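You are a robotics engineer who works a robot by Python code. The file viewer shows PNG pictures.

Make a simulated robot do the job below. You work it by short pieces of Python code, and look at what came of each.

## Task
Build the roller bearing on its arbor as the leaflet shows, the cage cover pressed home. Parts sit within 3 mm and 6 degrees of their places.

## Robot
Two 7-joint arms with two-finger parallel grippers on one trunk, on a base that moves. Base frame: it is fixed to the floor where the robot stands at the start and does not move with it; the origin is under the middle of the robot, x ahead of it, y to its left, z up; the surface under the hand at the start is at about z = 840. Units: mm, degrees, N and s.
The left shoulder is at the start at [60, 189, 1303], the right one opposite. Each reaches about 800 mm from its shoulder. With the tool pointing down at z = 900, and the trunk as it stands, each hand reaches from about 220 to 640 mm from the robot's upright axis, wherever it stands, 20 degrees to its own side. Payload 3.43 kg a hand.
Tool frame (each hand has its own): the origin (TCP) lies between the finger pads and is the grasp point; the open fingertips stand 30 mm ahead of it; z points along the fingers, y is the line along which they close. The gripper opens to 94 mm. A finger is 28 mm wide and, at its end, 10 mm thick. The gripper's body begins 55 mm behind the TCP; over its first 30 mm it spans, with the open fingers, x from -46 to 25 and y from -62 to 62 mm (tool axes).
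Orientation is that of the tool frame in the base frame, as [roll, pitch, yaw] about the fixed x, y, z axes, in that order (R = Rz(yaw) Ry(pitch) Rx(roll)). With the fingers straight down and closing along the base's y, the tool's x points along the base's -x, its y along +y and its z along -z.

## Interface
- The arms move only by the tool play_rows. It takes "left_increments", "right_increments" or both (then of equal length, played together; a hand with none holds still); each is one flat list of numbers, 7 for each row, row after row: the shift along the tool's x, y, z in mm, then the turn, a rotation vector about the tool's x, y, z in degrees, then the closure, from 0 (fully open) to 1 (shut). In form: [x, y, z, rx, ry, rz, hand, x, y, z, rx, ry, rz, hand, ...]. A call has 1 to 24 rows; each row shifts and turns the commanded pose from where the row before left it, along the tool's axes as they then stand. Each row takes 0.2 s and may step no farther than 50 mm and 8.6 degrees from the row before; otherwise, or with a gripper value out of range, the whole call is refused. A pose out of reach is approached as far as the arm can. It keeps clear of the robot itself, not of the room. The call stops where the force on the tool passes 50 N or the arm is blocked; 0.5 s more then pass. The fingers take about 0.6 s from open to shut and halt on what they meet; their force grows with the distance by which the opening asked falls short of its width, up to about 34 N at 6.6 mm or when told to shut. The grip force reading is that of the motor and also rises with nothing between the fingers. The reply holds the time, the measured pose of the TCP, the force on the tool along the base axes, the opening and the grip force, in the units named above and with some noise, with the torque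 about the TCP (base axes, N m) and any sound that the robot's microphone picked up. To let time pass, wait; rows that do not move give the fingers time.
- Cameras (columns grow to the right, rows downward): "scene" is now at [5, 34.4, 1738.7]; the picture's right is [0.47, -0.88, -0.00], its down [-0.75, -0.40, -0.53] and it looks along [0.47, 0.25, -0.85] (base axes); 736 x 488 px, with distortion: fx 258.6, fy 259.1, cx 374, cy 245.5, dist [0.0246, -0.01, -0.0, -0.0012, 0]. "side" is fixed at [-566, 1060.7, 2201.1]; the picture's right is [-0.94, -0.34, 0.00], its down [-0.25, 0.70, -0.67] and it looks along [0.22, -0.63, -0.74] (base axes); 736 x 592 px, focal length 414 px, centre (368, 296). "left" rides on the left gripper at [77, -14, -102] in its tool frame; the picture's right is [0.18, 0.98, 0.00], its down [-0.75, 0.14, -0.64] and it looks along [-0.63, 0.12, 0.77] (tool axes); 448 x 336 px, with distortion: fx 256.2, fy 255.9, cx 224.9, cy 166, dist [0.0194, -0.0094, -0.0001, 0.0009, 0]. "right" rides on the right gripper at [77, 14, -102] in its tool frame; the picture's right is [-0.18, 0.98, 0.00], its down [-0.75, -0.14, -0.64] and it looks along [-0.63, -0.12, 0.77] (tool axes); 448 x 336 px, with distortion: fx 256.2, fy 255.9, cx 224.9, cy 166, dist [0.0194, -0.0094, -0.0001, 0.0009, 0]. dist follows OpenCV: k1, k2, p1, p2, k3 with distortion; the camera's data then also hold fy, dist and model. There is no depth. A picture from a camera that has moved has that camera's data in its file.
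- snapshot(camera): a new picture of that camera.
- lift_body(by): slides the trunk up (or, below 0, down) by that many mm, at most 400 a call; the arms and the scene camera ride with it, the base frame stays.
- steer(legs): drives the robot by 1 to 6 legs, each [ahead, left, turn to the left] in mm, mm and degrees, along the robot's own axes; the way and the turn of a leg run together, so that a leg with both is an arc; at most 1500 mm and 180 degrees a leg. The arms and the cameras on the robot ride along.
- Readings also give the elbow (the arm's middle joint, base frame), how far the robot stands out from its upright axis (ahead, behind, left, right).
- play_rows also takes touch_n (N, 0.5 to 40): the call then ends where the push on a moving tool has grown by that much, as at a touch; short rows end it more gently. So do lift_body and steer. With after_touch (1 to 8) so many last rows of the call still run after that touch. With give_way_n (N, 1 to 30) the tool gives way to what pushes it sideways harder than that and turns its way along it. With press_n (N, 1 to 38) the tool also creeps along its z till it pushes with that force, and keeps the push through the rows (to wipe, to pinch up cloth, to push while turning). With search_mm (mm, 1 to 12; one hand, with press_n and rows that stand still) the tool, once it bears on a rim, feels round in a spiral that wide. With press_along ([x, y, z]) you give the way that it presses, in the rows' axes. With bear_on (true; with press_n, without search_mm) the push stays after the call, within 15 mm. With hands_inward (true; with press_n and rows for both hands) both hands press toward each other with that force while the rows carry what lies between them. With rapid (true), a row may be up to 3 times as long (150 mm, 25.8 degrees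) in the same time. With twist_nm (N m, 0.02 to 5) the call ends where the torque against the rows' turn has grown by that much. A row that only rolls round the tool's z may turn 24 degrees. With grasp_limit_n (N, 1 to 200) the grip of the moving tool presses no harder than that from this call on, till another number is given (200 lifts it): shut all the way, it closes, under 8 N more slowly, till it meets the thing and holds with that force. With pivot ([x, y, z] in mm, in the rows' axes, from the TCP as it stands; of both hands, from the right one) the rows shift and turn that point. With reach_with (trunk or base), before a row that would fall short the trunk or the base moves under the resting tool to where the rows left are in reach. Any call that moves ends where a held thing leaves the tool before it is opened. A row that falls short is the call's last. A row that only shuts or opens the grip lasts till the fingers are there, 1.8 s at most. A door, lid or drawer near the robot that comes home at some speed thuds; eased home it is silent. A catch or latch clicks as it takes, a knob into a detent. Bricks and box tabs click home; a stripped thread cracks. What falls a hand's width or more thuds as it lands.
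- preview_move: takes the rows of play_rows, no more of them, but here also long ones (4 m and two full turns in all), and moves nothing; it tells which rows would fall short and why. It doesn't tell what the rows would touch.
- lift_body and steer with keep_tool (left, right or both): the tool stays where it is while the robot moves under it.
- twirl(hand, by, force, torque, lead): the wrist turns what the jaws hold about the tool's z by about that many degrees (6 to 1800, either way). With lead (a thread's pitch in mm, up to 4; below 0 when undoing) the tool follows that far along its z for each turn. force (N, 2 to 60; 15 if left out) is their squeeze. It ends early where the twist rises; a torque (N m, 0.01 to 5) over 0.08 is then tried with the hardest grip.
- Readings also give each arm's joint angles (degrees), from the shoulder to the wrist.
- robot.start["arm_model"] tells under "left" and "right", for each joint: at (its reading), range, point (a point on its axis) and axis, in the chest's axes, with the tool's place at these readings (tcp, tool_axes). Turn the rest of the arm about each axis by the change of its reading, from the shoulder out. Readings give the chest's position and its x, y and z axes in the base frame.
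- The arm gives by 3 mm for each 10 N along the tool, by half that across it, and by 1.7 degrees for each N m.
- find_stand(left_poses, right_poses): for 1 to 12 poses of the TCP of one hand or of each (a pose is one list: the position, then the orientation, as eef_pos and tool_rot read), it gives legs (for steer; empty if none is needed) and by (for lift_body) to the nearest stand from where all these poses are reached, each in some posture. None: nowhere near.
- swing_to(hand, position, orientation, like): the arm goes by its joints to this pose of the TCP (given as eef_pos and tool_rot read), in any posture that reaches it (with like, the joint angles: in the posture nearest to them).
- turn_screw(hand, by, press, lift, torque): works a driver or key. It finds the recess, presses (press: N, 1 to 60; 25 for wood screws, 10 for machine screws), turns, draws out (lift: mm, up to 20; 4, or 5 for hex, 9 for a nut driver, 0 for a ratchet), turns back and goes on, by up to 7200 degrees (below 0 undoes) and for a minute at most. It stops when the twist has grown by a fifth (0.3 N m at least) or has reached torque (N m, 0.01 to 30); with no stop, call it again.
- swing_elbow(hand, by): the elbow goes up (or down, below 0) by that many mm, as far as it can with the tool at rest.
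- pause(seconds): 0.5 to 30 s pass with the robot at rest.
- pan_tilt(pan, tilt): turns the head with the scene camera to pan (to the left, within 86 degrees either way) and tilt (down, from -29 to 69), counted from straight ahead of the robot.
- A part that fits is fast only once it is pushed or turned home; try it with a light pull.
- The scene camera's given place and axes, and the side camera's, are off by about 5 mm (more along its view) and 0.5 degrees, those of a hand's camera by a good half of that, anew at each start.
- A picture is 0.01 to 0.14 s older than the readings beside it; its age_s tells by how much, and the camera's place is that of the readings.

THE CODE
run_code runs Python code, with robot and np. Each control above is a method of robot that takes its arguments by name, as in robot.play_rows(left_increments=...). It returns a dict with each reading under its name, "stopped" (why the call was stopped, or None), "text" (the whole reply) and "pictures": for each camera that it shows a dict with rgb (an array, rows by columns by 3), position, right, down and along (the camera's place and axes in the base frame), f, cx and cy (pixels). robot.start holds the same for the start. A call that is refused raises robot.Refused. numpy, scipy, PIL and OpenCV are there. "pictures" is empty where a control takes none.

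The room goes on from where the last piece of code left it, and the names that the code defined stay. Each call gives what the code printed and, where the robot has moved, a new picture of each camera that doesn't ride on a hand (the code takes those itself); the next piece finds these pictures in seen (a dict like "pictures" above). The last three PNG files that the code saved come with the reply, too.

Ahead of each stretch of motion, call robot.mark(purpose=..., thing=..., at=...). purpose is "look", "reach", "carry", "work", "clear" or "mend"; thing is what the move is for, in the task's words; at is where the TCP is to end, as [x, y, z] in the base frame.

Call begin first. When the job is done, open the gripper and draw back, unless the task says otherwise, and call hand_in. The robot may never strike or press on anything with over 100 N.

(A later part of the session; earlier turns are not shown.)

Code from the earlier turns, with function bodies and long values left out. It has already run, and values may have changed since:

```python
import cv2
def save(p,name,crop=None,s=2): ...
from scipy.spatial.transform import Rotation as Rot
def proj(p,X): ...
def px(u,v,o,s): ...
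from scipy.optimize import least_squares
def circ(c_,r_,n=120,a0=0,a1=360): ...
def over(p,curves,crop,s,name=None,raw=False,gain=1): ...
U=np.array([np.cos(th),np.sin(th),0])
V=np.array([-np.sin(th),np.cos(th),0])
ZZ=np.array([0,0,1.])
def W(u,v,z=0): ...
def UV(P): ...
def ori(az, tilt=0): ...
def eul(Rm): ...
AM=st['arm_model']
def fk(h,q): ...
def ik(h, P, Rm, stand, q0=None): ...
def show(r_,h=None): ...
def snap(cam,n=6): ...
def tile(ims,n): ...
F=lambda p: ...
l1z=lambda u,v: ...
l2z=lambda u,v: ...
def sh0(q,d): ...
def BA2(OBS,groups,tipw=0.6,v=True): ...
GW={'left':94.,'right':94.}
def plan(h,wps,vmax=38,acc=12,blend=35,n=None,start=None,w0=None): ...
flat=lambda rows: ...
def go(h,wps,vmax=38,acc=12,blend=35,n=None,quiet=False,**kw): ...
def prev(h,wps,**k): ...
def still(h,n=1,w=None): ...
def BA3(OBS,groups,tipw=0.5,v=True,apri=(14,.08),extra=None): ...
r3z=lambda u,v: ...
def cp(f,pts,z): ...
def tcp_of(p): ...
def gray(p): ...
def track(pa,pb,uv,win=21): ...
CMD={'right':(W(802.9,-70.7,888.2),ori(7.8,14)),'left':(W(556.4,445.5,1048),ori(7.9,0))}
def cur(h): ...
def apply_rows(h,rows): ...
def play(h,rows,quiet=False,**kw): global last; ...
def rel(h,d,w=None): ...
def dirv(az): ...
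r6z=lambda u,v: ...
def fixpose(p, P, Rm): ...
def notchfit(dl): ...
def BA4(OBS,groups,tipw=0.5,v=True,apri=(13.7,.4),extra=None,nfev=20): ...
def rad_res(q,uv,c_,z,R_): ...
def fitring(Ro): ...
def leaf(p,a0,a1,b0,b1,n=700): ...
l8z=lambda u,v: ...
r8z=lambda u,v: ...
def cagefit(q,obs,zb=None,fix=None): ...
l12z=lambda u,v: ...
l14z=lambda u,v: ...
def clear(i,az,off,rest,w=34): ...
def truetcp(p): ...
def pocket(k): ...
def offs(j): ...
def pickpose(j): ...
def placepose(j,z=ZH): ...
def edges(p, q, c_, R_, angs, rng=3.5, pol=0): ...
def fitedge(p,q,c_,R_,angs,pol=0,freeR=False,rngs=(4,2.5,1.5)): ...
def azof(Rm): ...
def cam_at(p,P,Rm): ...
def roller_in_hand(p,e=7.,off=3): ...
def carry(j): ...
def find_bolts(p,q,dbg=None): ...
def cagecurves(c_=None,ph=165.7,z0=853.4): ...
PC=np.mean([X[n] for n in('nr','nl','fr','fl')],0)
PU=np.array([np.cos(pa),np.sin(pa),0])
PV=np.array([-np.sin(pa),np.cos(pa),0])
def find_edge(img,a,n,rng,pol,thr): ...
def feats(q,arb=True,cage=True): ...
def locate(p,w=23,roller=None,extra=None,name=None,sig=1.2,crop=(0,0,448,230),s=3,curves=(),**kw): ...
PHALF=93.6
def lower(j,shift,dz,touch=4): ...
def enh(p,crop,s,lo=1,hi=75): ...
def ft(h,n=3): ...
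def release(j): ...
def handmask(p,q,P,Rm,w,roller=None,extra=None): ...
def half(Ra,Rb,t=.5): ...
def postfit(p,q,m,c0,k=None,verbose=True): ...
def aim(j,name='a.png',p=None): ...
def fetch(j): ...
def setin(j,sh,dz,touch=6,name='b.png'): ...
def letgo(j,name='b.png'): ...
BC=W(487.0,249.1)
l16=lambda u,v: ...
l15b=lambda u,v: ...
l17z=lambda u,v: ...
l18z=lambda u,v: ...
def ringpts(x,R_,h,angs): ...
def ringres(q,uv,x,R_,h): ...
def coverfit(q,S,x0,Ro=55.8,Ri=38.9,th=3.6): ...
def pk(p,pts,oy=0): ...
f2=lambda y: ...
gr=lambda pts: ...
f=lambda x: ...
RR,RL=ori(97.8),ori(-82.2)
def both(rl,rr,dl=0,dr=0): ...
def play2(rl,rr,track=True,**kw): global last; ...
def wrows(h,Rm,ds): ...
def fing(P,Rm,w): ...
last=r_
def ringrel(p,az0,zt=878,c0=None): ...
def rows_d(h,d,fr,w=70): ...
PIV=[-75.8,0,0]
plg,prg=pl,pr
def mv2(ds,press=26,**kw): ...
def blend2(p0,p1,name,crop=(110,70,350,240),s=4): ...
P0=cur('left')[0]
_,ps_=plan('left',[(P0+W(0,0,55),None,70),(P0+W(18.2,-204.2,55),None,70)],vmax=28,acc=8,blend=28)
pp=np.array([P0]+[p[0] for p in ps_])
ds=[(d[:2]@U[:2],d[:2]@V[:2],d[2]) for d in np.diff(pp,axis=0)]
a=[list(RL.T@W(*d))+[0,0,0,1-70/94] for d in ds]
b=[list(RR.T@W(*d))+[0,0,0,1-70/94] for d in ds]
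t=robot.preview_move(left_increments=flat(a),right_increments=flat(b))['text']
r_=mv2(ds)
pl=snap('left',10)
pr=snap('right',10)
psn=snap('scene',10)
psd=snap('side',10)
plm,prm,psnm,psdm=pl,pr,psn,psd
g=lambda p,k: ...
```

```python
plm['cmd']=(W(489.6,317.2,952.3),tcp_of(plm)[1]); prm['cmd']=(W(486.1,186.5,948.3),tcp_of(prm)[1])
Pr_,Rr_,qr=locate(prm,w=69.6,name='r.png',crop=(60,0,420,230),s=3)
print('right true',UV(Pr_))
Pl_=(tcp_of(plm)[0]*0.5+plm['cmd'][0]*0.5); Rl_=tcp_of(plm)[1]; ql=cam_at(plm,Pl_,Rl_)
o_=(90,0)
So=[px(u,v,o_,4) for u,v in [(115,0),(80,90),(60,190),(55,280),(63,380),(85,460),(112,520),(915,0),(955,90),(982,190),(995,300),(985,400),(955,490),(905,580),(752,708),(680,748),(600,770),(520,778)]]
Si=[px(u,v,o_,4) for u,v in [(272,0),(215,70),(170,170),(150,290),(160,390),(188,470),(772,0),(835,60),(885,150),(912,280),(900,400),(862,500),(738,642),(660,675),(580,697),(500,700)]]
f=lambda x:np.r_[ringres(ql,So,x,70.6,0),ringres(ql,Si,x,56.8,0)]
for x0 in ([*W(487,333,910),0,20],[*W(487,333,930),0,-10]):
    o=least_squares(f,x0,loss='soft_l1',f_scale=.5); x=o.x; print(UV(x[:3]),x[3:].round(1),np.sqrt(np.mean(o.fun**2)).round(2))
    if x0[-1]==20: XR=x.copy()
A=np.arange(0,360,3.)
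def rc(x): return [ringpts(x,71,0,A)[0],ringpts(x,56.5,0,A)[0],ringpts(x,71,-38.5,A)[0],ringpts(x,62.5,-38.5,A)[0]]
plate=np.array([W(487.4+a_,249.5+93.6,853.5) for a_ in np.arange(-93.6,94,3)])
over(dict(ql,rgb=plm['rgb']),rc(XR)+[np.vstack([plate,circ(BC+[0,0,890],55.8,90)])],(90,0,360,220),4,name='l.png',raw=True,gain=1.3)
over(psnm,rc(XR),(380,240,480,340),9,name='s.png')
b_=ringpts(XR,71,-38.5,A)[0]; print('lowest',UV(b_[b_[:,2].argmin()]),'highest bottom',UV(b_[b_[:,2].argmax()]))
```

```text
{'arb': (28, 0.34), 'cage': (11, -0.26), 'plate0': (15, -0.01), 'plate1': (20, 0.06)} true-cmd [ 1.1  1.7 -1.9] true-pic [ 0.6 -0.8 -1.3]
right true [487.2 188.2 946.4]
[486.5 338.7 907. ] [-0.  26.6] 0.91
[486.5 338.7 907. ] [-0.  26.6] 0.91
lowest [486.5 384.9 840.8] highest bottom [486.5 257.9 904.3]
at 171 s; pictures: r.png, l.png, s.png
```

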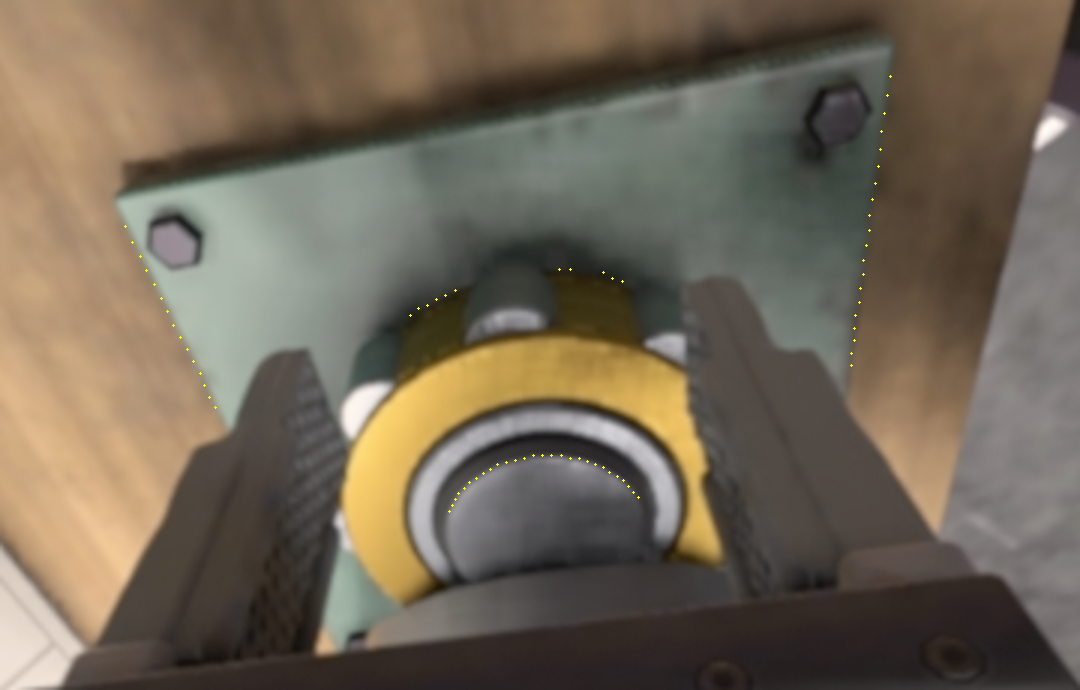

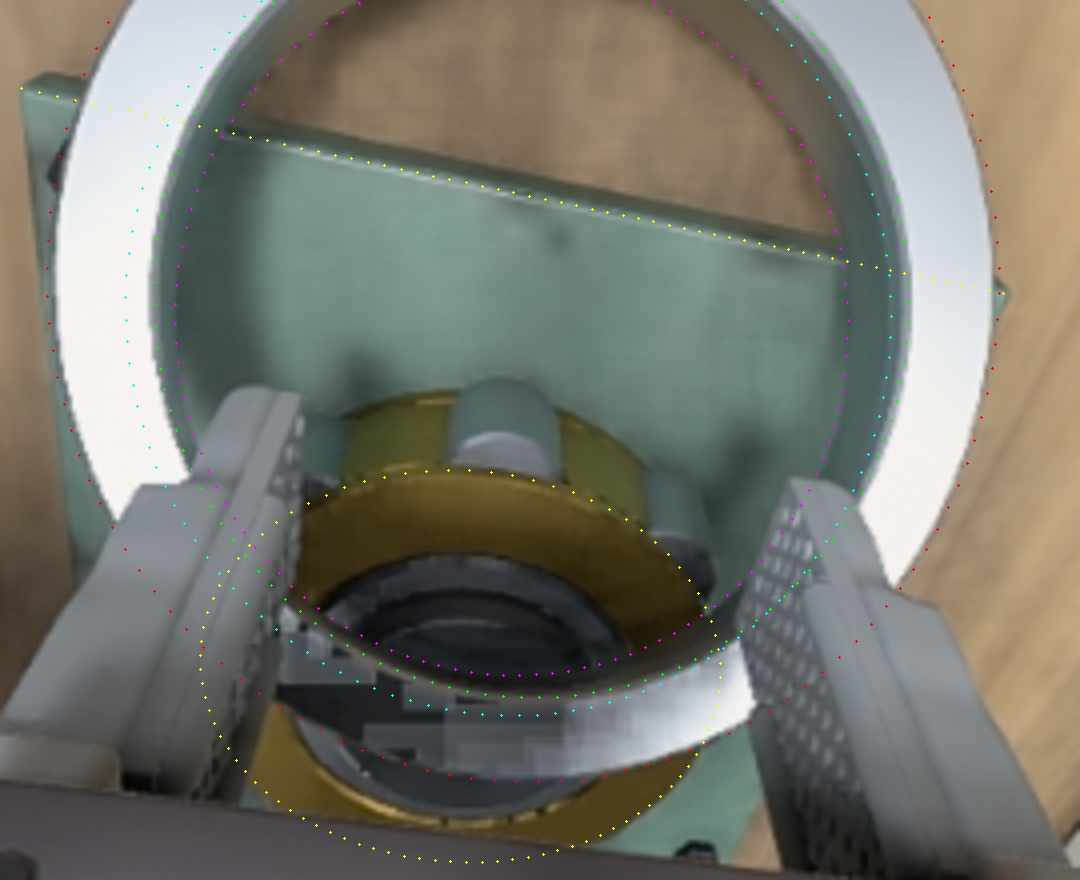

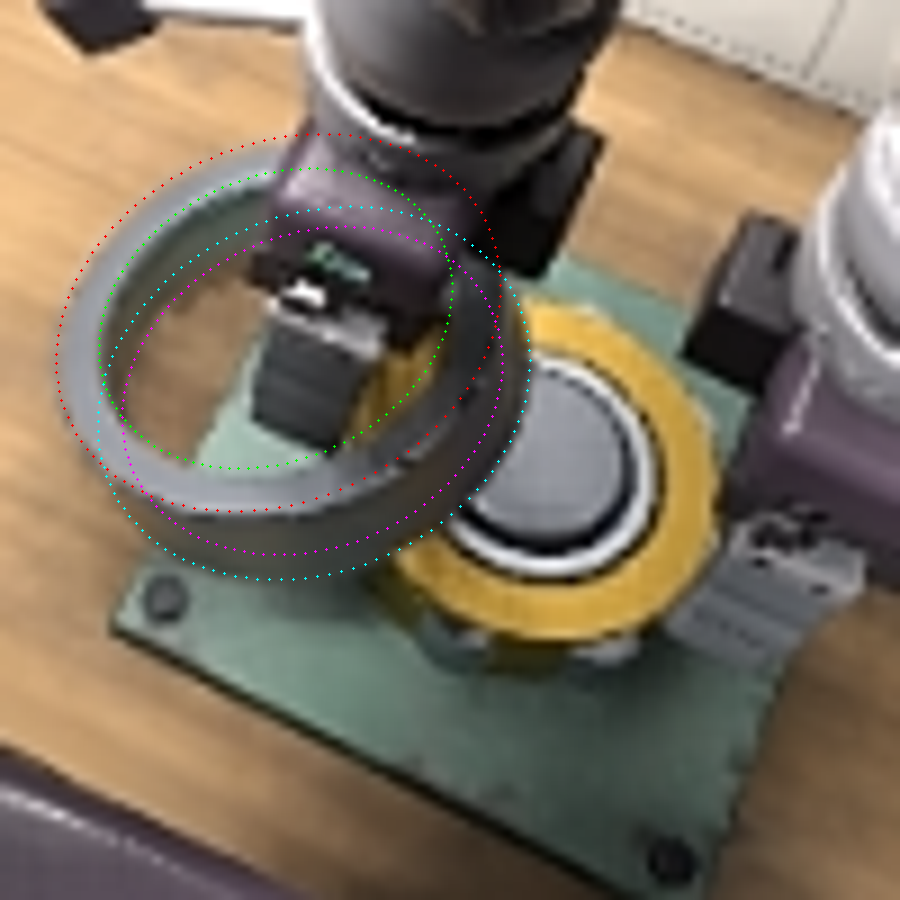

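```python
def rframe(x):
    _,n=ringpts(x,1,0,np.array([0.])); a=U-n*(U@n); a/=np.linalg.norm(a); e=np.cross(n,a); return np.array(x[:3]),np.c_[a,e,n]
B0=np.c_[U,V,ZZ]
def hp(x,h,e,n,a=0):
    c_,M=rframe(x); sg=1 if h=='left' else -1
    return c_+M@np.array([a,sg*e,n]), M@B0.T@(RL if h=='left' else RR)
def tips(P,Rm,w): return P+np.array([[xx,sg*(w/2+t),30] for xx in (-14,14) for sg in (1,-1) for t in (0,10)])@Rm.T
CMD['left']=(W(489.4,314.3,948),RL); CMD['right']=(W(486.7,188,947.3),RR); GW['left']=GW['right']=70
c_,M=rframe(XR); nn=M[:,2]
Lh=hp(XR,'left',76,48); Rh=hp(XR,'right',105,2)
print(UV(Lh[0]),np.round(eul(Lh[1]),1),UV(Rh[0]),np.round(eul(Rh[1]),1))
rl,pl_=plan('left',[(cur('left')[0]+nn*26,RL,70),(Lh[0],Lh[1],93)],vmax=26,acc=6,blend=14)
rr,pr_=plan('right',[(Rh[0],Rh[1],93)],vmax=26,acc=8)
for P,R_,w in pl_: t=tips(P,R_,w); print('L',UV(P),'above ring plane',((t-c_)@nn).min().round(1),'z',t[:,2].min().round(1))
for P,R_,w in pr_: t=tips(P,R_,w); print('R',UV(P),'e max',((t-c_)@M[:,1]).max().round(1),'z',t[:,2].min().round(1))
a,b=both(rl,rr,0,len(rl)-len(rr))
print(len(a),robot.preview_move(left_increments=flat(a),right_increments=flat(b))['text'])
st=[119.6,267,7.9,1122]
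# joint path through grasp, levelling and carry
def xr_at(t):
    th=XR[4]*(1-t); hi=ringpts(XR,71,-38.5,np.array([270.]))[0][0]; x=np.r_[0,0,0,0,th]; x[:3]=hi-ringpts(x,71,-38.5,np.array([270.]))[0][0]; return x
for h,seq in (('left',pl_),('right',pr_)):
    q_=np.array(last[h+'_joint angles'],float)
    pth=[p[:2] for p in seq]+[hp(XR,h,70,20),hp(XR,h,67.2,2)]+[hp(xr_at(t),h,67.2,2) for t in (.25,.5,.75,1)]+[hp(np.r_[W(487,249,z),0,0],h,67.2,2) for z in (940,915,892)]
    for i,(P,R_) in enumerate(pth):
        q_,e=ik(h,P,R_,st,q_)
        if i>=len(seq)-1: print(h,UV(P),q_.round(0),round(e,2))
```

```text
[486.5 428.1 915.9] [180.   26.6  97.8] [486.5 245.6 955.7] [-180.   -26.6  -82.2]
L [489.4 316.6 952.6] above ring plane -2.1 z 922.6
L [489.4 321.3 961.8] above ring plane 8.2 z 931.8
L [489.2 333.9 966.7] above ring plane 18.2 z 936.2
L [488.7 349.3 958.6] above ring plane 17.9 z 927.3
L [488.3 365.8 949.7] above ring plane 17.6 z 917.6
L [487.8 382.3 940.7] above ring plane 17.5 z 908.1
L [487.4 397.6 932.4] above ring plane 17.5 z 899.5
L [487.  409.8 925.8] above ring plane 17.6 z 892.8
L [486.8 418.9 920.9] above ring plane 17.8 z 887.8
L [486.6 425.  917.6] above ring plane 17.9 z 884.5
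L [486.5 428.1 915.9] above ring plane 18.0 z 882.8
R [486.7 190.8 947.7] e max -125.0 z 917.4
R [486.7 196.4 948.5] e max -121.3 z 917.6
R [486.7 204.9 949.8] e max -115.9 z 918.1
R [486.6 214.  951.1] e max -110.1 z 918.8
R [486.6 223.1 952.4] e max -104.5 z 919.7
R [486.6 232.1 953.7] e max -99.0 z 920.7
R [486.6 238.9 954.7] e max -95.0 z 921.6
R [486.5 243.4 955.4] e max -92.3 z 922.3
R [486.5 245.6 955.7] e max -91.0 z 922.6
11 every row is in reach
left [486.5 428.1 915.9] [  17.   15.   35.  116.   51.   34. -154.] 0.0
left [486.5 410.2 893.5] [  13.   16.   39.  113.   58.   31. -159.] 0.0
left [486.5 399.7 878.7] [  11.   17.   43.  111.   62.   30. -162.] 0.0
left [486.5 401.7 895.3] [   7.   15.   37.  117.   56.   24. -151.] 0.0
left [486.5 401.7 911.9] [   2.   16.   28.  123.   44.   19. -135.] 0.0
left [486.5 399.9 928.5] [  -3.   17.   20.  128.   23.   17. -110.] 0.0
left [486.5 396.1 944.8] [ -9.  14.  18. 128.   0.  20. -82.] 0.0
left [487.  316.2 942. ] [-24.  18.  17. 124.   0.  22. -66.] 0.0
left [487.  316.2 917. ] [-24.  21.  19. 123.   0.  17. -66.] 0.0
left [487.  316.2 894. ] [-24.  25.  21. 121.   0.  13. -66.] 0.0
right [486.5 245.6 955.7] [-45.  44. -12. 118. -23.  52. -27.] 1.59
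right [486.5 285.  956.2] [-49.  46. -12. 114. -21.  52. -25.] 14.29
right [486.5 279.4 938.8] [-49.  48. -12. 113. -22.  52. -25.] 6.42
right [486.5 275.3 941.1] [-46.  45. -12. 116. -19.  47. -29.] 0.0
right [486.5 270.9 942.8] [-43.  42. -12. 121. -15.  39. -34.] 0.0
right [486.5 266.4 944.1] [-40.  39. -11. 125. -10.  32. -41.] 0.0
right [486.5 261.7 944.8] [-36.  36. -11. 129.   0.  25. -53.] 0.0
right [487.  181.8 942. ] [-24.  32.  -8. 137.   0.  20. -66.] 0.0
right [487.  181.8 917. ] [-24.  35.  -7. 137.   0.  15. -66.] 0.0
right [487.  181.8 894. ] [-24.  39.  -5. 136.   0.  10. -66.] 0.0
at 171 s; pictures: scene, side
```

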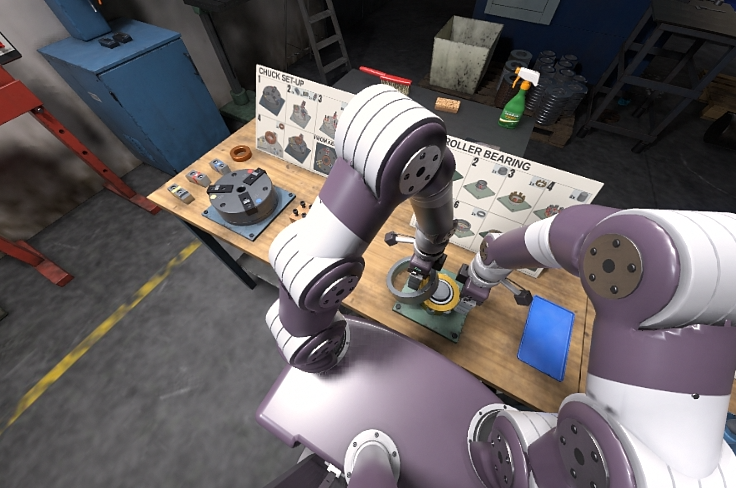

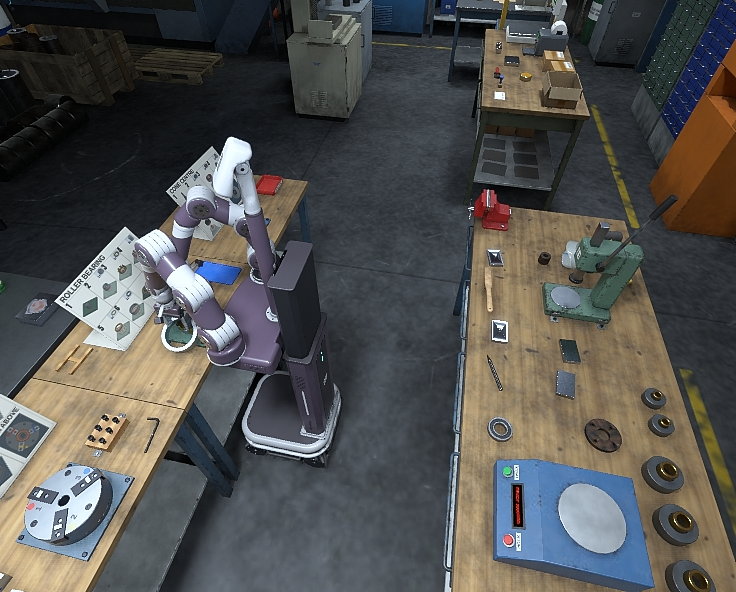

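```python
print(np.array(AM['right']['range']).round(0).tolist())
def ikall(h,pth,st,q0,wq=0.05):
    out=[];q_=np.array(q0,float)
    Rb=Rot.from_euler('z',st[2],degrees=True).as_matrix(); rg=np.array(AM[h]['range'])
    for P,Rm in pth:
        Pc=Rb.T@(P-np.array([st[0],st[1],st[3]])); Rc=Rb.T@Rm; qq=q_.copy()
        def f(q):
            p,r_,_=fk(h,q); return np.r_[p-Pc,4*np.degrees(Rot.from_matrix(r_@Rc.T).as_rotvec()),wq*(q-qq)]
        o=least_squares(f,np.clip(qq,rg[:,0]+1.1,rg[:,1]-1.1),bounds=(rg[:,0]+1,rg[:,1]-1)); q_=o.x; out.append((q_.round(0),round(np.linalg.norm(o.fun[:6]),1)))
    return out
for dv,cz in ((0,1172),(0,1220),(50,1172),(90,1122),(90,1172)):
    s_=W(0,dv); st=[119.6+s_[0],267+s_[1],7.9,cz]; print('dv',dv,'cz',cz)
    for h,seq in (('left',pl_),('right',pr_)):
        pth=[p[:2] for p in seq]+[hp(XR,h,67.2,2)]+[hp(xr_at(t),h,67.2,2) for t in (.25,.5,.75,1)]+[hp(np.r_[W(487,249,942),0,0],h,67.2,2)]
        o=ikall(h,pth,st,last[h+'_joint angles'])
        for k in (-6,-4,-2,-1): print('  ',h,o[k])
```

```text
[[-129.0, 129.0], [-18.0, 155.0], [-26.0, 95.0], [2.0, 147.0], [-164.0, 164.0], [-115.0, 55.0], [-172.0, 172.0]]
dv 0 cz 1172
   left (array([  11.,   15.,   63.,   93.,   63.,   29., -163.]), np.float64(0.0))
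   left (array([   2.,   13.,   48.,  108.,   52.,   17., -143.]), np.float64(0.1))
   left (array([ -8.,  17.,  31., 121.,   0.,  12., -82.]), np.float64(0.3))
   left (array([-24.,  20.,  29., 116.,   0.,  15., -67.]), np.float64(0.1))
   right (array([-49.,  35.,  31.,  84., -22.,  53., -25.]), np.float64(0.0))
   right (array([-43.,  25.,  34.,  93., -16.,  38., -33.]), np.float64(0.0))
   right (array([-36.,  18.,  38., 101.,   0.,  24., -53.]), np.float64(0.0))
   right (array([-24.,  12.,  41., 108.,  -0.,  18., -66.]), np.float64(0.0))
dv 0 cz 1220
   left (array([  11.,   16.,   80.,   74.,   61.,   30., -160.]), np.float64(0.0))
   left (array([   2.,   11.,   68.,   91.,   53.,   17., -144.]), np.float64(0.0))
   left (array([ -8.,  15.,  50., 106.,   1.,   9., -82.]), np.float64(0.4))
   left (array([-24.,  18.,  48., 102.,   0.,  12., -67.]), np.float64(0.1))
   right (array([-49.,  40.,  35.,  79., -23.,  49., -23.]), np.float64(0.0))
   right (array([-43.,  30.,  40.,  88., -18.,  33., -31.]), np.float64(0.0))
   right (array([-36.,  24.,  43.,  95.,   0.,  18., -53.]), np.float64(0.1))
   right (array([-24.,  18.,  47., 102.,  -0.,  12., -66.]), np.float64(0.0))
dv 50 cz 1172
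   left (array([   1.,   11.,   70.,   90.,   69.,   29., -158.]), np.float64(0.0))
   left (array([  -8.,   12.,   50.,  106.,   56.,   16., -136.]), np.float64(0.1))
   left (array([-18.,  19.,  29., 119.,   0.,  14., -72.]), np.float64(0.2))
   left (array([-32.,  23.,  27., 112.,   0.,  18., -58.]), np.float64(0.0))
   right (array([-44.,  27.,  37.,  90., -26.,  48., -25.]), np.float64(0.0))
   right (array([-37.,  19.,  40.,  98., -19.,  33., -35.]), np.float64(0.0))
   right (array([-29.,  13.,  42., 105.,   0.,  21., -61.]), np.float64(0.1))
   right (array([-15.,   9.,  44., 110.,  -0.,  17., -75.]), np.float64(0.0))
dv 90 cz 1122
   left (array([  -7.,   10.,   54.,  104.,   73.,   28., -153.]), np.float64(0.0))
   left (array([ -16.,   15.,   30.,  119.,   48.,   17., -120.]), np.float64(0.1))
   left (array([-26.,  17.,  19., 122.,   0.,  23., -65.]), np.float64(0.1))
   left (array([-38.,  23.,  16., 113.,   0.,  28., -53.]), np.float64(0.0))
   right (array([-39.,  17.,  35.,  99., -27.,  49., -29.]), np.float64(0.0))
   right (array([-32.,  10.,  36., 107., -19.,  36., -42.]), np.float64(0.0))
   right (array([-22.,   5.,  37., 112.,  -0.,  26., -68.]), np.float64(0.0))
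   right (array([ -7.,   2.,  38., 116.,  -0.,  24., -83.]), np.float64(0.0))
dv 90 cz 1172
   left (array([  -7.,    9.,   73.,   87.,   74.,   28., -153.]), np.float64(0.0))
   left (array([ -16.,   13.,   50.,  105.,   57.,   15., -130.]), np.float64(0.1))
   left (array([-26.,  21.,  27., 117.,   0.,  15., -65.]), np.float64(0.2))
   left (array([-38.,  27.,  24., 108.,   0.,  21., -53.]), np.float64(0.0))
   right (array([-39.,  21.,  43.,  93., -30.,  44., -26.]), np.float64(0.0))
   right (array([-32.,  14.,  44., 101., -23.,  30., -38.]), np.float64(0.0))
   right (array([-22.,   9.,  45., 107.,  -0.,  19., -68.]), np.float64(0.1))
   right (array([ -7.,   6.,  47., 110.,  -0.,  17., -83.]), np.float64(0.1))
at 171 s; pictures: none, as the robot has not moved
```

```python
robot.mark(purpose='mend',thing='outer ring',at=[float(x) for x in W(489,315,1019)])
r_=robot.lift_body(by=70); last=r_; show(r_); print(r_['chest position'])
pl=snap('left',8); pr=snap('right',8); psn=snap('scene',8)
for p in (pl,pr):
    P,R_=tcp_of(p); print(UV(P),np.round(eul(R_),1))
over(pl,rc(XR),(110,10,340,220),4.5,name='l.png',gain=1.3); over(pr,rc(XR),(130,60,350,220),4.5,name='r.png',gain=1.4); over(psn,rc(XR),(380,250,470,340),10,name='s.png')
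```

```text
stopped: None | t 172.7
left uvz [ 488.7  315.  1017.3] xyz [441.4, 378.4, 1017.3] [-179.9, 0.1, 97.9] F [-1.3, -0.1, 0.0] T [0.0, -0.03, -0.02] w 70.4 g 0.1 [-23.9, 19.7, 11.0, 127.1, 0.2, 22.1, -66.3]
right uvz [ 488.7  183.5 1016.6] xyz [459.3, 248.1, 1016.6] [-180.0, -0.2, -82.3] F [-0.1, -0.2, -0.4] T [0.0, 0.0, 0.0] w 69.6 g 0.0 [-25.0, 6.9, 33.4, 112.9, -0.4, 26.8, -64.4]
['robot x, y, heading: [117.1, 264.4, 8.2]']
[120.5, 265.1, 1192.6]
[ 489.5  311.1 1015.5] [-1.799e+02  1.000e-01  9.800e+01]
[ 486.8  185.6 1016.8] [179.9  -0.3 -82.3]
at 173 s; pictures: scene, side, l.png, r.png, s.png
```

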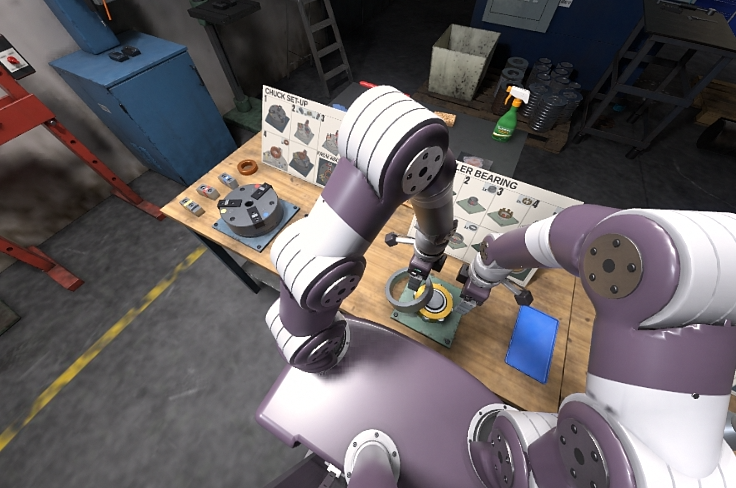

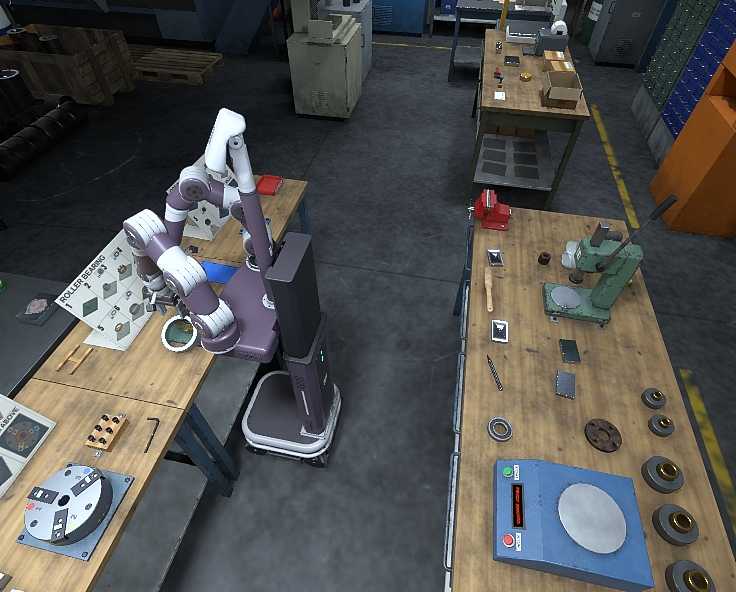

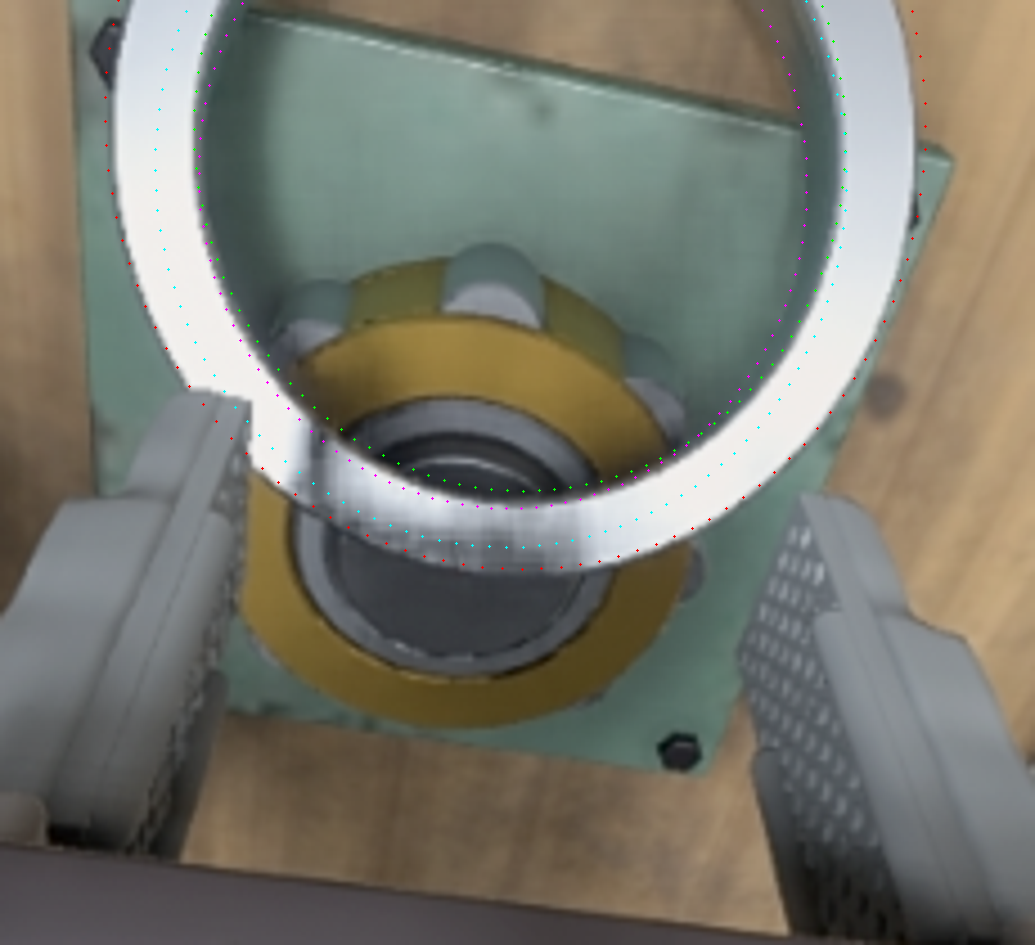

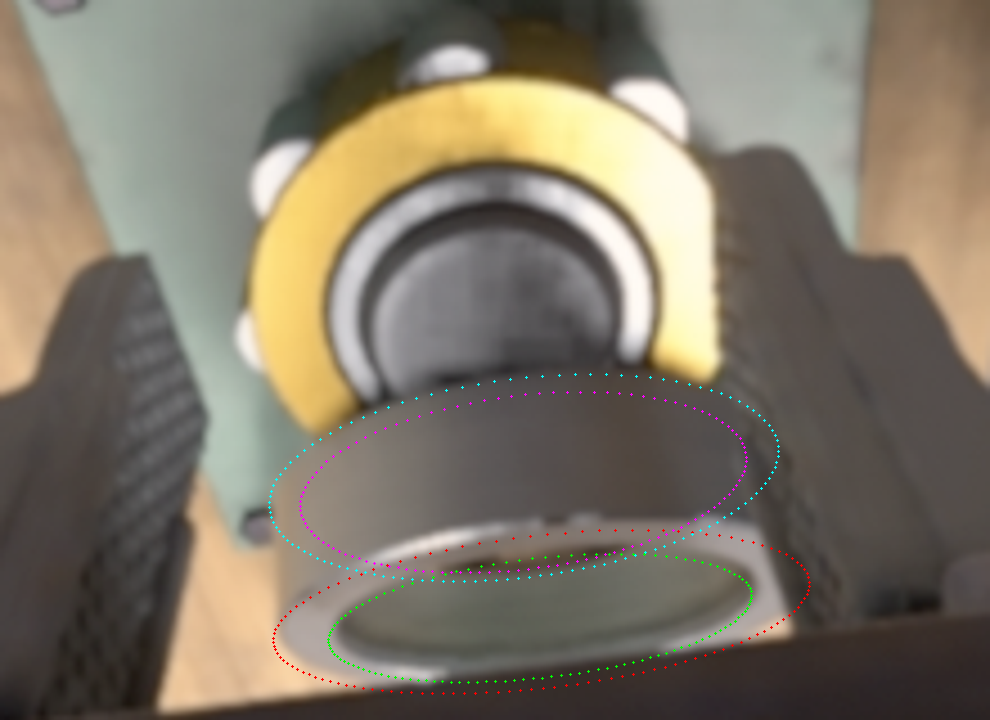

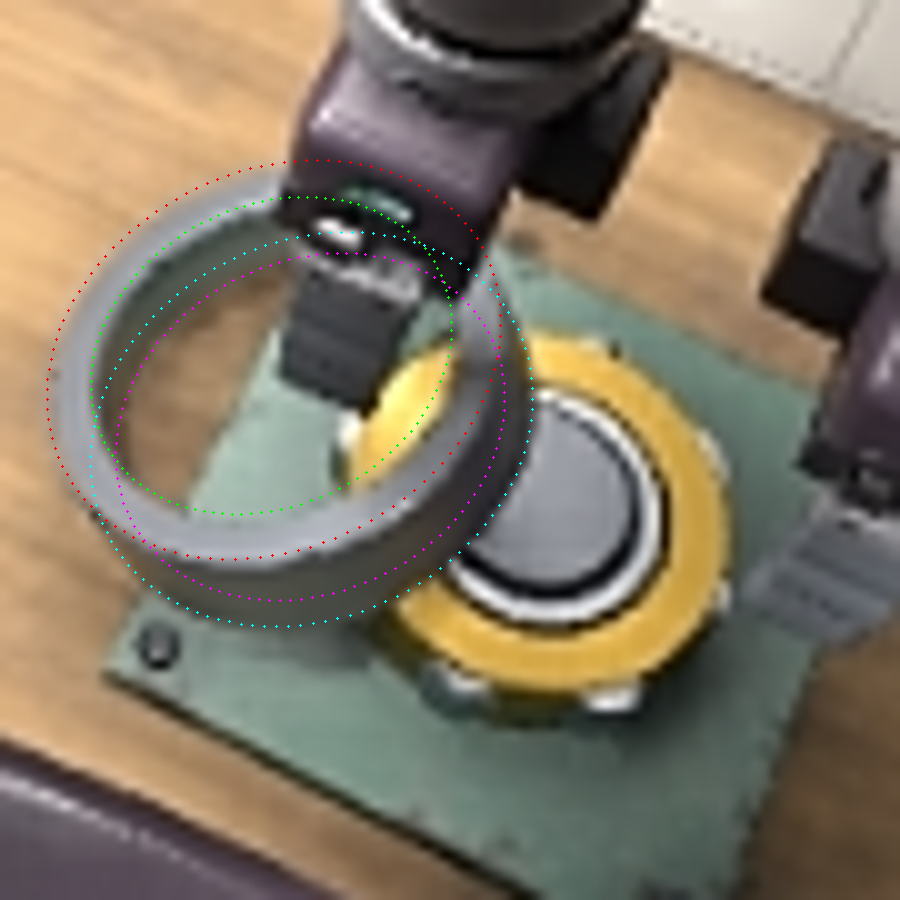

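```python
pl['cmd']=(W(488.9,314,1017),RL); pr['cmd']=(W(487.5,185,1016.7),RR)
pl1,pr1=pl,pr
```

```text
at 173 s; pictures: none, as the robot has not moved
```

```python
RO,RI,RH=70.2,57.4,37.5
def seg(q,uv,A_,B_):
    a_,b_=proj(q,np.array([A_,B_])); out=[]
    for z in uv:
        L=proj(q,A_+np.linspace(-.1,1.1,121)[:,None]*(B_-A_)); k=np.clip(np.linalg.norm(L-z,axis=1).argmin(),1,119); t=L[k+1]-L[k-1]; t/=np.linalg.norm(t); d=z-L[k]; out.append(d[0]*t[1]-d[1]*t[0])
    return np.array(out)
cn=lambda a,b:PC+PHALF*(a*PU+b*PV)
PL=lambda L:[px(u,v,(110,10),4.5) for u,v in L]; PR=lambda L:[px(u,v,(130,60),4.5) for u,v in L]
Lo=PL([(123,0),(114,100),(117,200),(140,300),(188,385),(262,478),(400,555),(520,575),(620,565),(700,530),(800,445),(870,340),(908,220),(914,100),(897,0)])
Li=PL([(222,0),(197,100),(197,200),(225,310),(290,400),(380,470),(520,507),(620,497),(700,460),(780,380),(830,280),(848,170),(838,70),(815,0)])
Lcov=PL([(243,600),(300,675),(380,714),(470,727),(560,711),(640,668),(686,590)]); Lcov2=PL([(330,345),(380,322),(450,317),(520,325),(590,357)])
Le=[(PL([(260,13),(400,42),(600,88),(790,131)]),cn(-1,1),cn(1,1)),(PL([(230,712),(600,760),(700,773)]),cn(-1,-1),cn(1,-1)),(PL([(952,165),(900,300),(835,460),(735,705)]),cn(1,-1),cn(1,1)),(PL([(72,50),(82,250),(93,480)]),cn(-1,-1),cn(-1,1))]
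Ro_=PR([(280,628),(320,590),(400,548),(500,525),(600,515),(700,515),(760,530),(300,665),(380,690)])
Rb_=PR([(300,445),(340,415),(400,395),(500,375),(600,368),(680,375)])
Ri_=PR([(330,632),(360,662),(430,668),(520,665),(620,650),(700,628),(760,585)])
Rcov=PR([(250,300),(275,210),(330,138),(400,95),(500,73),(600,88),(680,140),(268,385)])
Re=[(PR([(17,0),(65,120),(115,250),(235,540)]),cn(1,-1),cn(1,1)),(PR([(870,0),(866,120),(860,235)]),cn(-1,-1),cn(-1,1))]
PlA,RlA=tcp_of(pl1); PrA,RrA=tcp_of(pr1); PlA=(PlA+pl1['cmd'][0])/2; PrA=(PrA+pr1['cmd'][0])/2
xc=np.r_[BC[:2],889.5,0,0]
def F_(z):
    x=z[:5]; ql=cam_at(pl1,PlA+z[5:8],RlA); qr=cam_at(pr1,PrA+z[8:11],RrA); ro,ri,hh=z[11:14]
    r=[ringres(ql,Lo,x,ro,0),ringres(ql,Li,x,ri,0),ringres(ql,Lcov+Lcov2,xc,55.8,0),ringres(qr,Ro_,x,ro,0),ringres(qr,Ri_,x,ri,0),ringres(qr,Rb_,x,ro+.6,-hh),ringres(qr,Rcov,xc,55.8,0)]
    r+=[seg(ql,*e) for e in Le]+[seg(qr,*e) for e in Re]+[z[5:11]/2.5]
    return np.concatenate(r)
o=least_squares(F_,np.r_[XR,np.zeros(6),RO,RI,RH],loss='soft_l1',f_scale=.5); z=o.x; XR2=z[:5]
print(UV(z[:3]),z[3:5].round(1),'L',UV(PlA+z[5:8]),'R',UV(PrA+z[8:11]),z[11:].round(1),np.sqrt(np.mean(o.fun**2)).round(2))
b_=ringpts(XR2,z[11]+.6,-z[13],A)[0]; print('lowest',UV(b_[b_[:,2].argmin()]),'highest bottom',UV(b_[b_[:,2].argmax()]))
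cv_=[ringpts(XR2,z[11],0,A)[0],ringpts(XR2,z[12],0,A)[0],ringpts(XR2,z[11]+.6,-z[13],A)[0],circ(xc[:3],55.8,90)]
over(cam_at(pl1,PlA+z[5:8],RlA),cv_,(110,10,340,220),4.5,name='l.png',raw=True,gain=1.3); over(cam_at(pr1,PrA+z[8:11],RrA),cv_,(130,60,350,220),4.5,name='r.png',raw=True,gain=1.4)
```

```text
[486.8 336.9 903.6] [-0.9 27.1] L [ 489.2  312.9 1015.2] R [ 488.9  186.  1016.2] [71.2 58.2 36.7] 0.95
lowest [483.6 384.  838.2] highest bottom [491.1 256.4 903.6]
at 173 s; pictures: l.png, r.png
```

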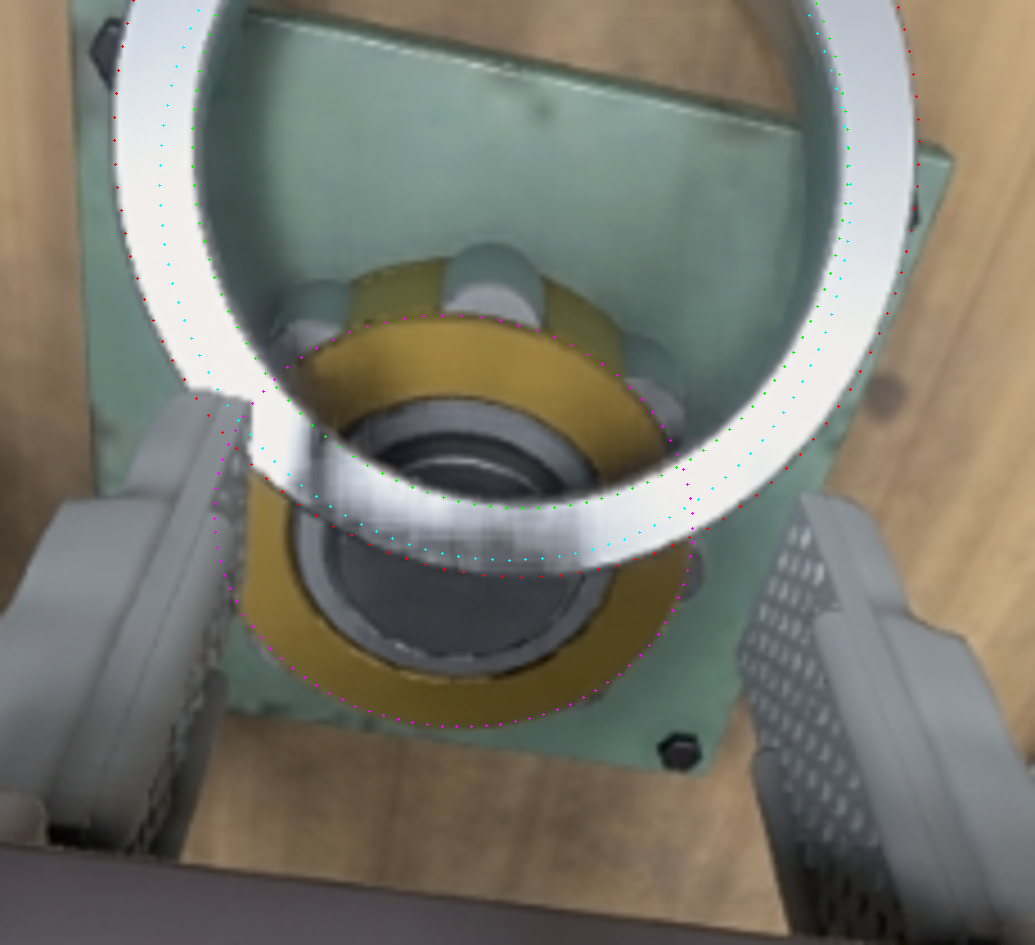

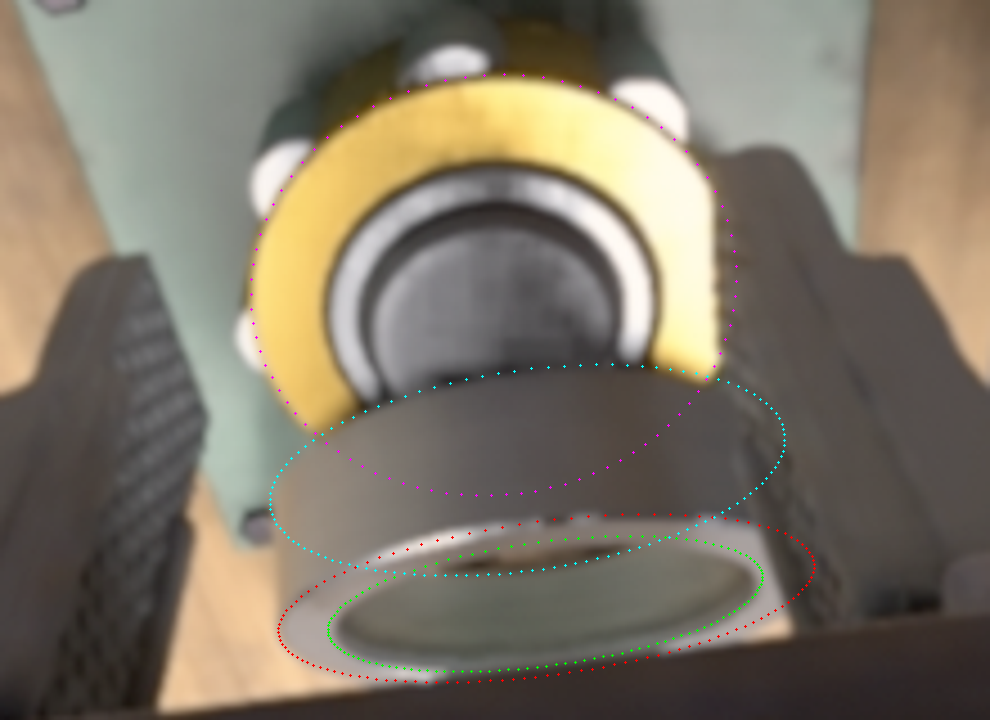

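```python
XR=np.r_[W(486.8,337.2,904.4),-0.5,26.9]; c_,M=rframe(XR); nn=M[:,2]
CMD['left']=(W(489,313.5,1016),RL); CMD['right']=(W(488.2,185.5,1016.5),RR)
Lh=hp(XR,'left',74,44); Rh=hp(XR,'right',80,20)
rl,pl_=plan('left',[(Lh[0],Lh[1],94)],vmax=30,acc=9)
rr,pr_=plan('right',[(Rh[0],Rh[1],94)],vmax=28,acc=9)
a,b=both(rl,rr,0,max(2,len(rl)-len(rr)))
for P,R_,w in pl_: t=tips(P,R_,w); print('L',UV(P),'above ring plane',((t-c_)@nn).min().round(1),'z',t[:,2].min().round(1))
for P,R_,w in pr_: t=tips(P,R_,w); print('R',UV(P),'e max',((t-c_)@M[:,1]).max().round(1),'z',t[:,2].min().round(1))
def chain(start,poses,w=94):
    rows=[];Pp,Rp_=start
    for P,R_ in poses: rows.append(list(Rp_.T@(P-Pp))+list(np.degrees(Rot.from_matrix(Rp_.T@R_).as_rotvec()))+[1-w/94]); Pp,Rp_=P,R_
    return rows
ex={h:chain(s_,[hp(XR,h,67,3),hp(XR,h,62,3)]+[hp(xr_at(t),h,62,3) for t in (.25,.5,.75,1)]+[hp(np.r_[W(487,249,942),0,0],h,62,3)]) for h,s_ in (('left',Lh),('right',Rh))}
print(len(a),robot.preview_move(left_increments=flat(a+ex['left']),right_increments=flat(b+ex['right']))['text'])
```

```text
L [ 488.9  319.8 1009.9] above ring plane 52.8 z 979.5
L [488.6 332.5 997.7] above ring plane 47.7 z 966.6
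L [488.1 351.4 979.4] above ring plane 40.2 z 947.4
L [487.6 372.5 959. ] above ring plane 32.2 z 926.3
L [487.2 392.7 939.5] above ring plane 24.7 z 906.2
L [486.8 407.9 924.8] above ring plane 19.3 z 891.4
L [486.6 418.  915. ] above ring plane 15.8 z 881.6
L [486.5 423.1 910.2] above ring plane 14.0 z 876.7
R [ 488.1  190.8 1013.1] e max -154.3 z 982.7
R [ 487.9  201.3 1006.3] e max -143.0 z 975.1
R [487.7 217.  996. ] e max -126.3 z 964.0
R [487.4 233.4 985.4] e max -109.1 z 952.7
R [487.1 249.7 974.8] e max -92.0 z 941.6
R [486.9 262.3 966.6] e max -79.0 z 933.2
R [486.7 270.7 961.2] e max -70.3 z 927.7
R [486.6 274.9 958.4] e max -66.0 z 924.9
10 every row is in reach
at 173 s; pictures: scene, side
```

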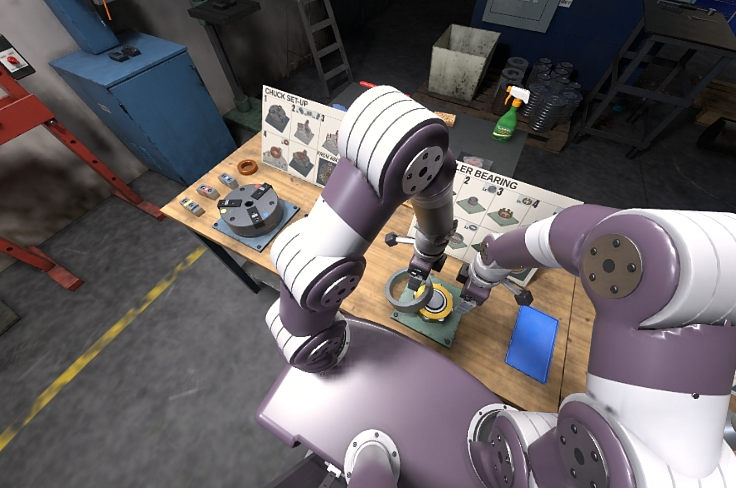

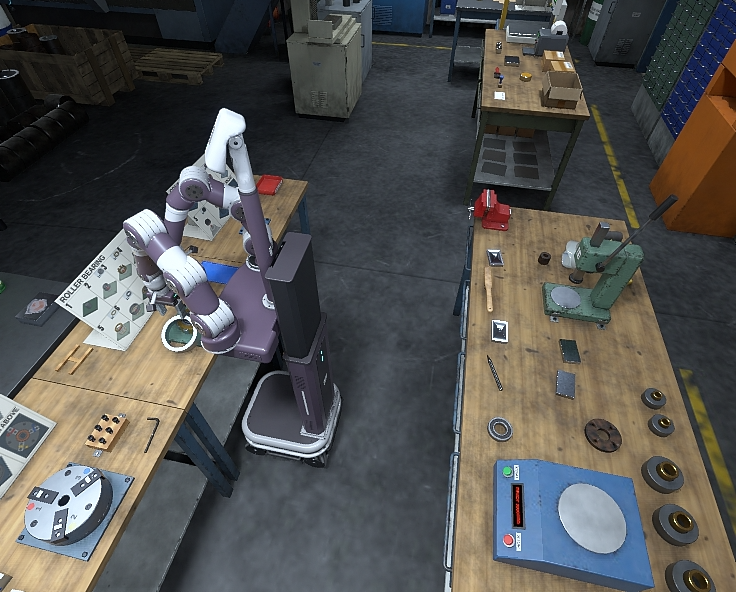

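```python
robot.mark(purpose='mend',thing='outer ring',at=[float(x) for x in hp(XR,'left',67,3)[0]])
r_=play2(a,b); print(r_['chest position'])
pl=snap('left',8); pr=snap('right',8)
def rc(x): return [ringpts(x,70.6,0,A)[0],ringpts(x,57.6,0,A)[0],ringpts(x,71,-37.5,A)[0]]
for p,h in ((pl,'left'),(pr,'right')):
    P,R_=tcp_of(p); print(UV(P),np.round(eul(R_),1),'cmd',UV(CMD[h][0]),np.round(eul(CMD[h][1]),1))
    over(p,rc(XR),(100,50,360,235),4,name=h[0]+'.png',gain=1.3)
```

```text
stopped: None | t 175.2
left uvz [483.5 424.  914. ] xyz [421.5, 485.7, 914.0] [179.4, 26.8, 97.7] F [-1.3, 0.1, 1.1] T [-0.08, -0.02, -0.02] w 94.2 g 0.0 [16.7, 15.9, 55.8, 100.0, 60.2, 30.0, -165.1]
right uvz [485.9 274.9 958.9] xyz [444.1, 338.3, 958.9] [-179.4, -27.1, -82.4] F [0.8, -0.1, 0.6] T [0.03, -0.02, -0.01] w 93.9 g 0.1 [-49.0, 34.6, 28.4, 87.8, -22.7, 52.1, -23.2]
["left joints allow a turn about the tool's z of: [30.0, -360.0]", "right joints allow a turn about the tool's z of: [190.0, -150.0]", 'robot x, y, heading: [117.1, 264.4, 8.2]']
[121.7, 267.9, 1189.3]
[485.5 421.  912.3] [179.5  26.9  97.8] cmd [486.5 423.1 910.2] [179.6  26.9  97.8]
[484.2 275.8 958.4] [-179.4  -27.1  -82.4] cmd [486.6 274.9 958.4] [-179.6  -26.9  -82.2]
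at 175 s; pictures: scene, side, l.png, r.png
```

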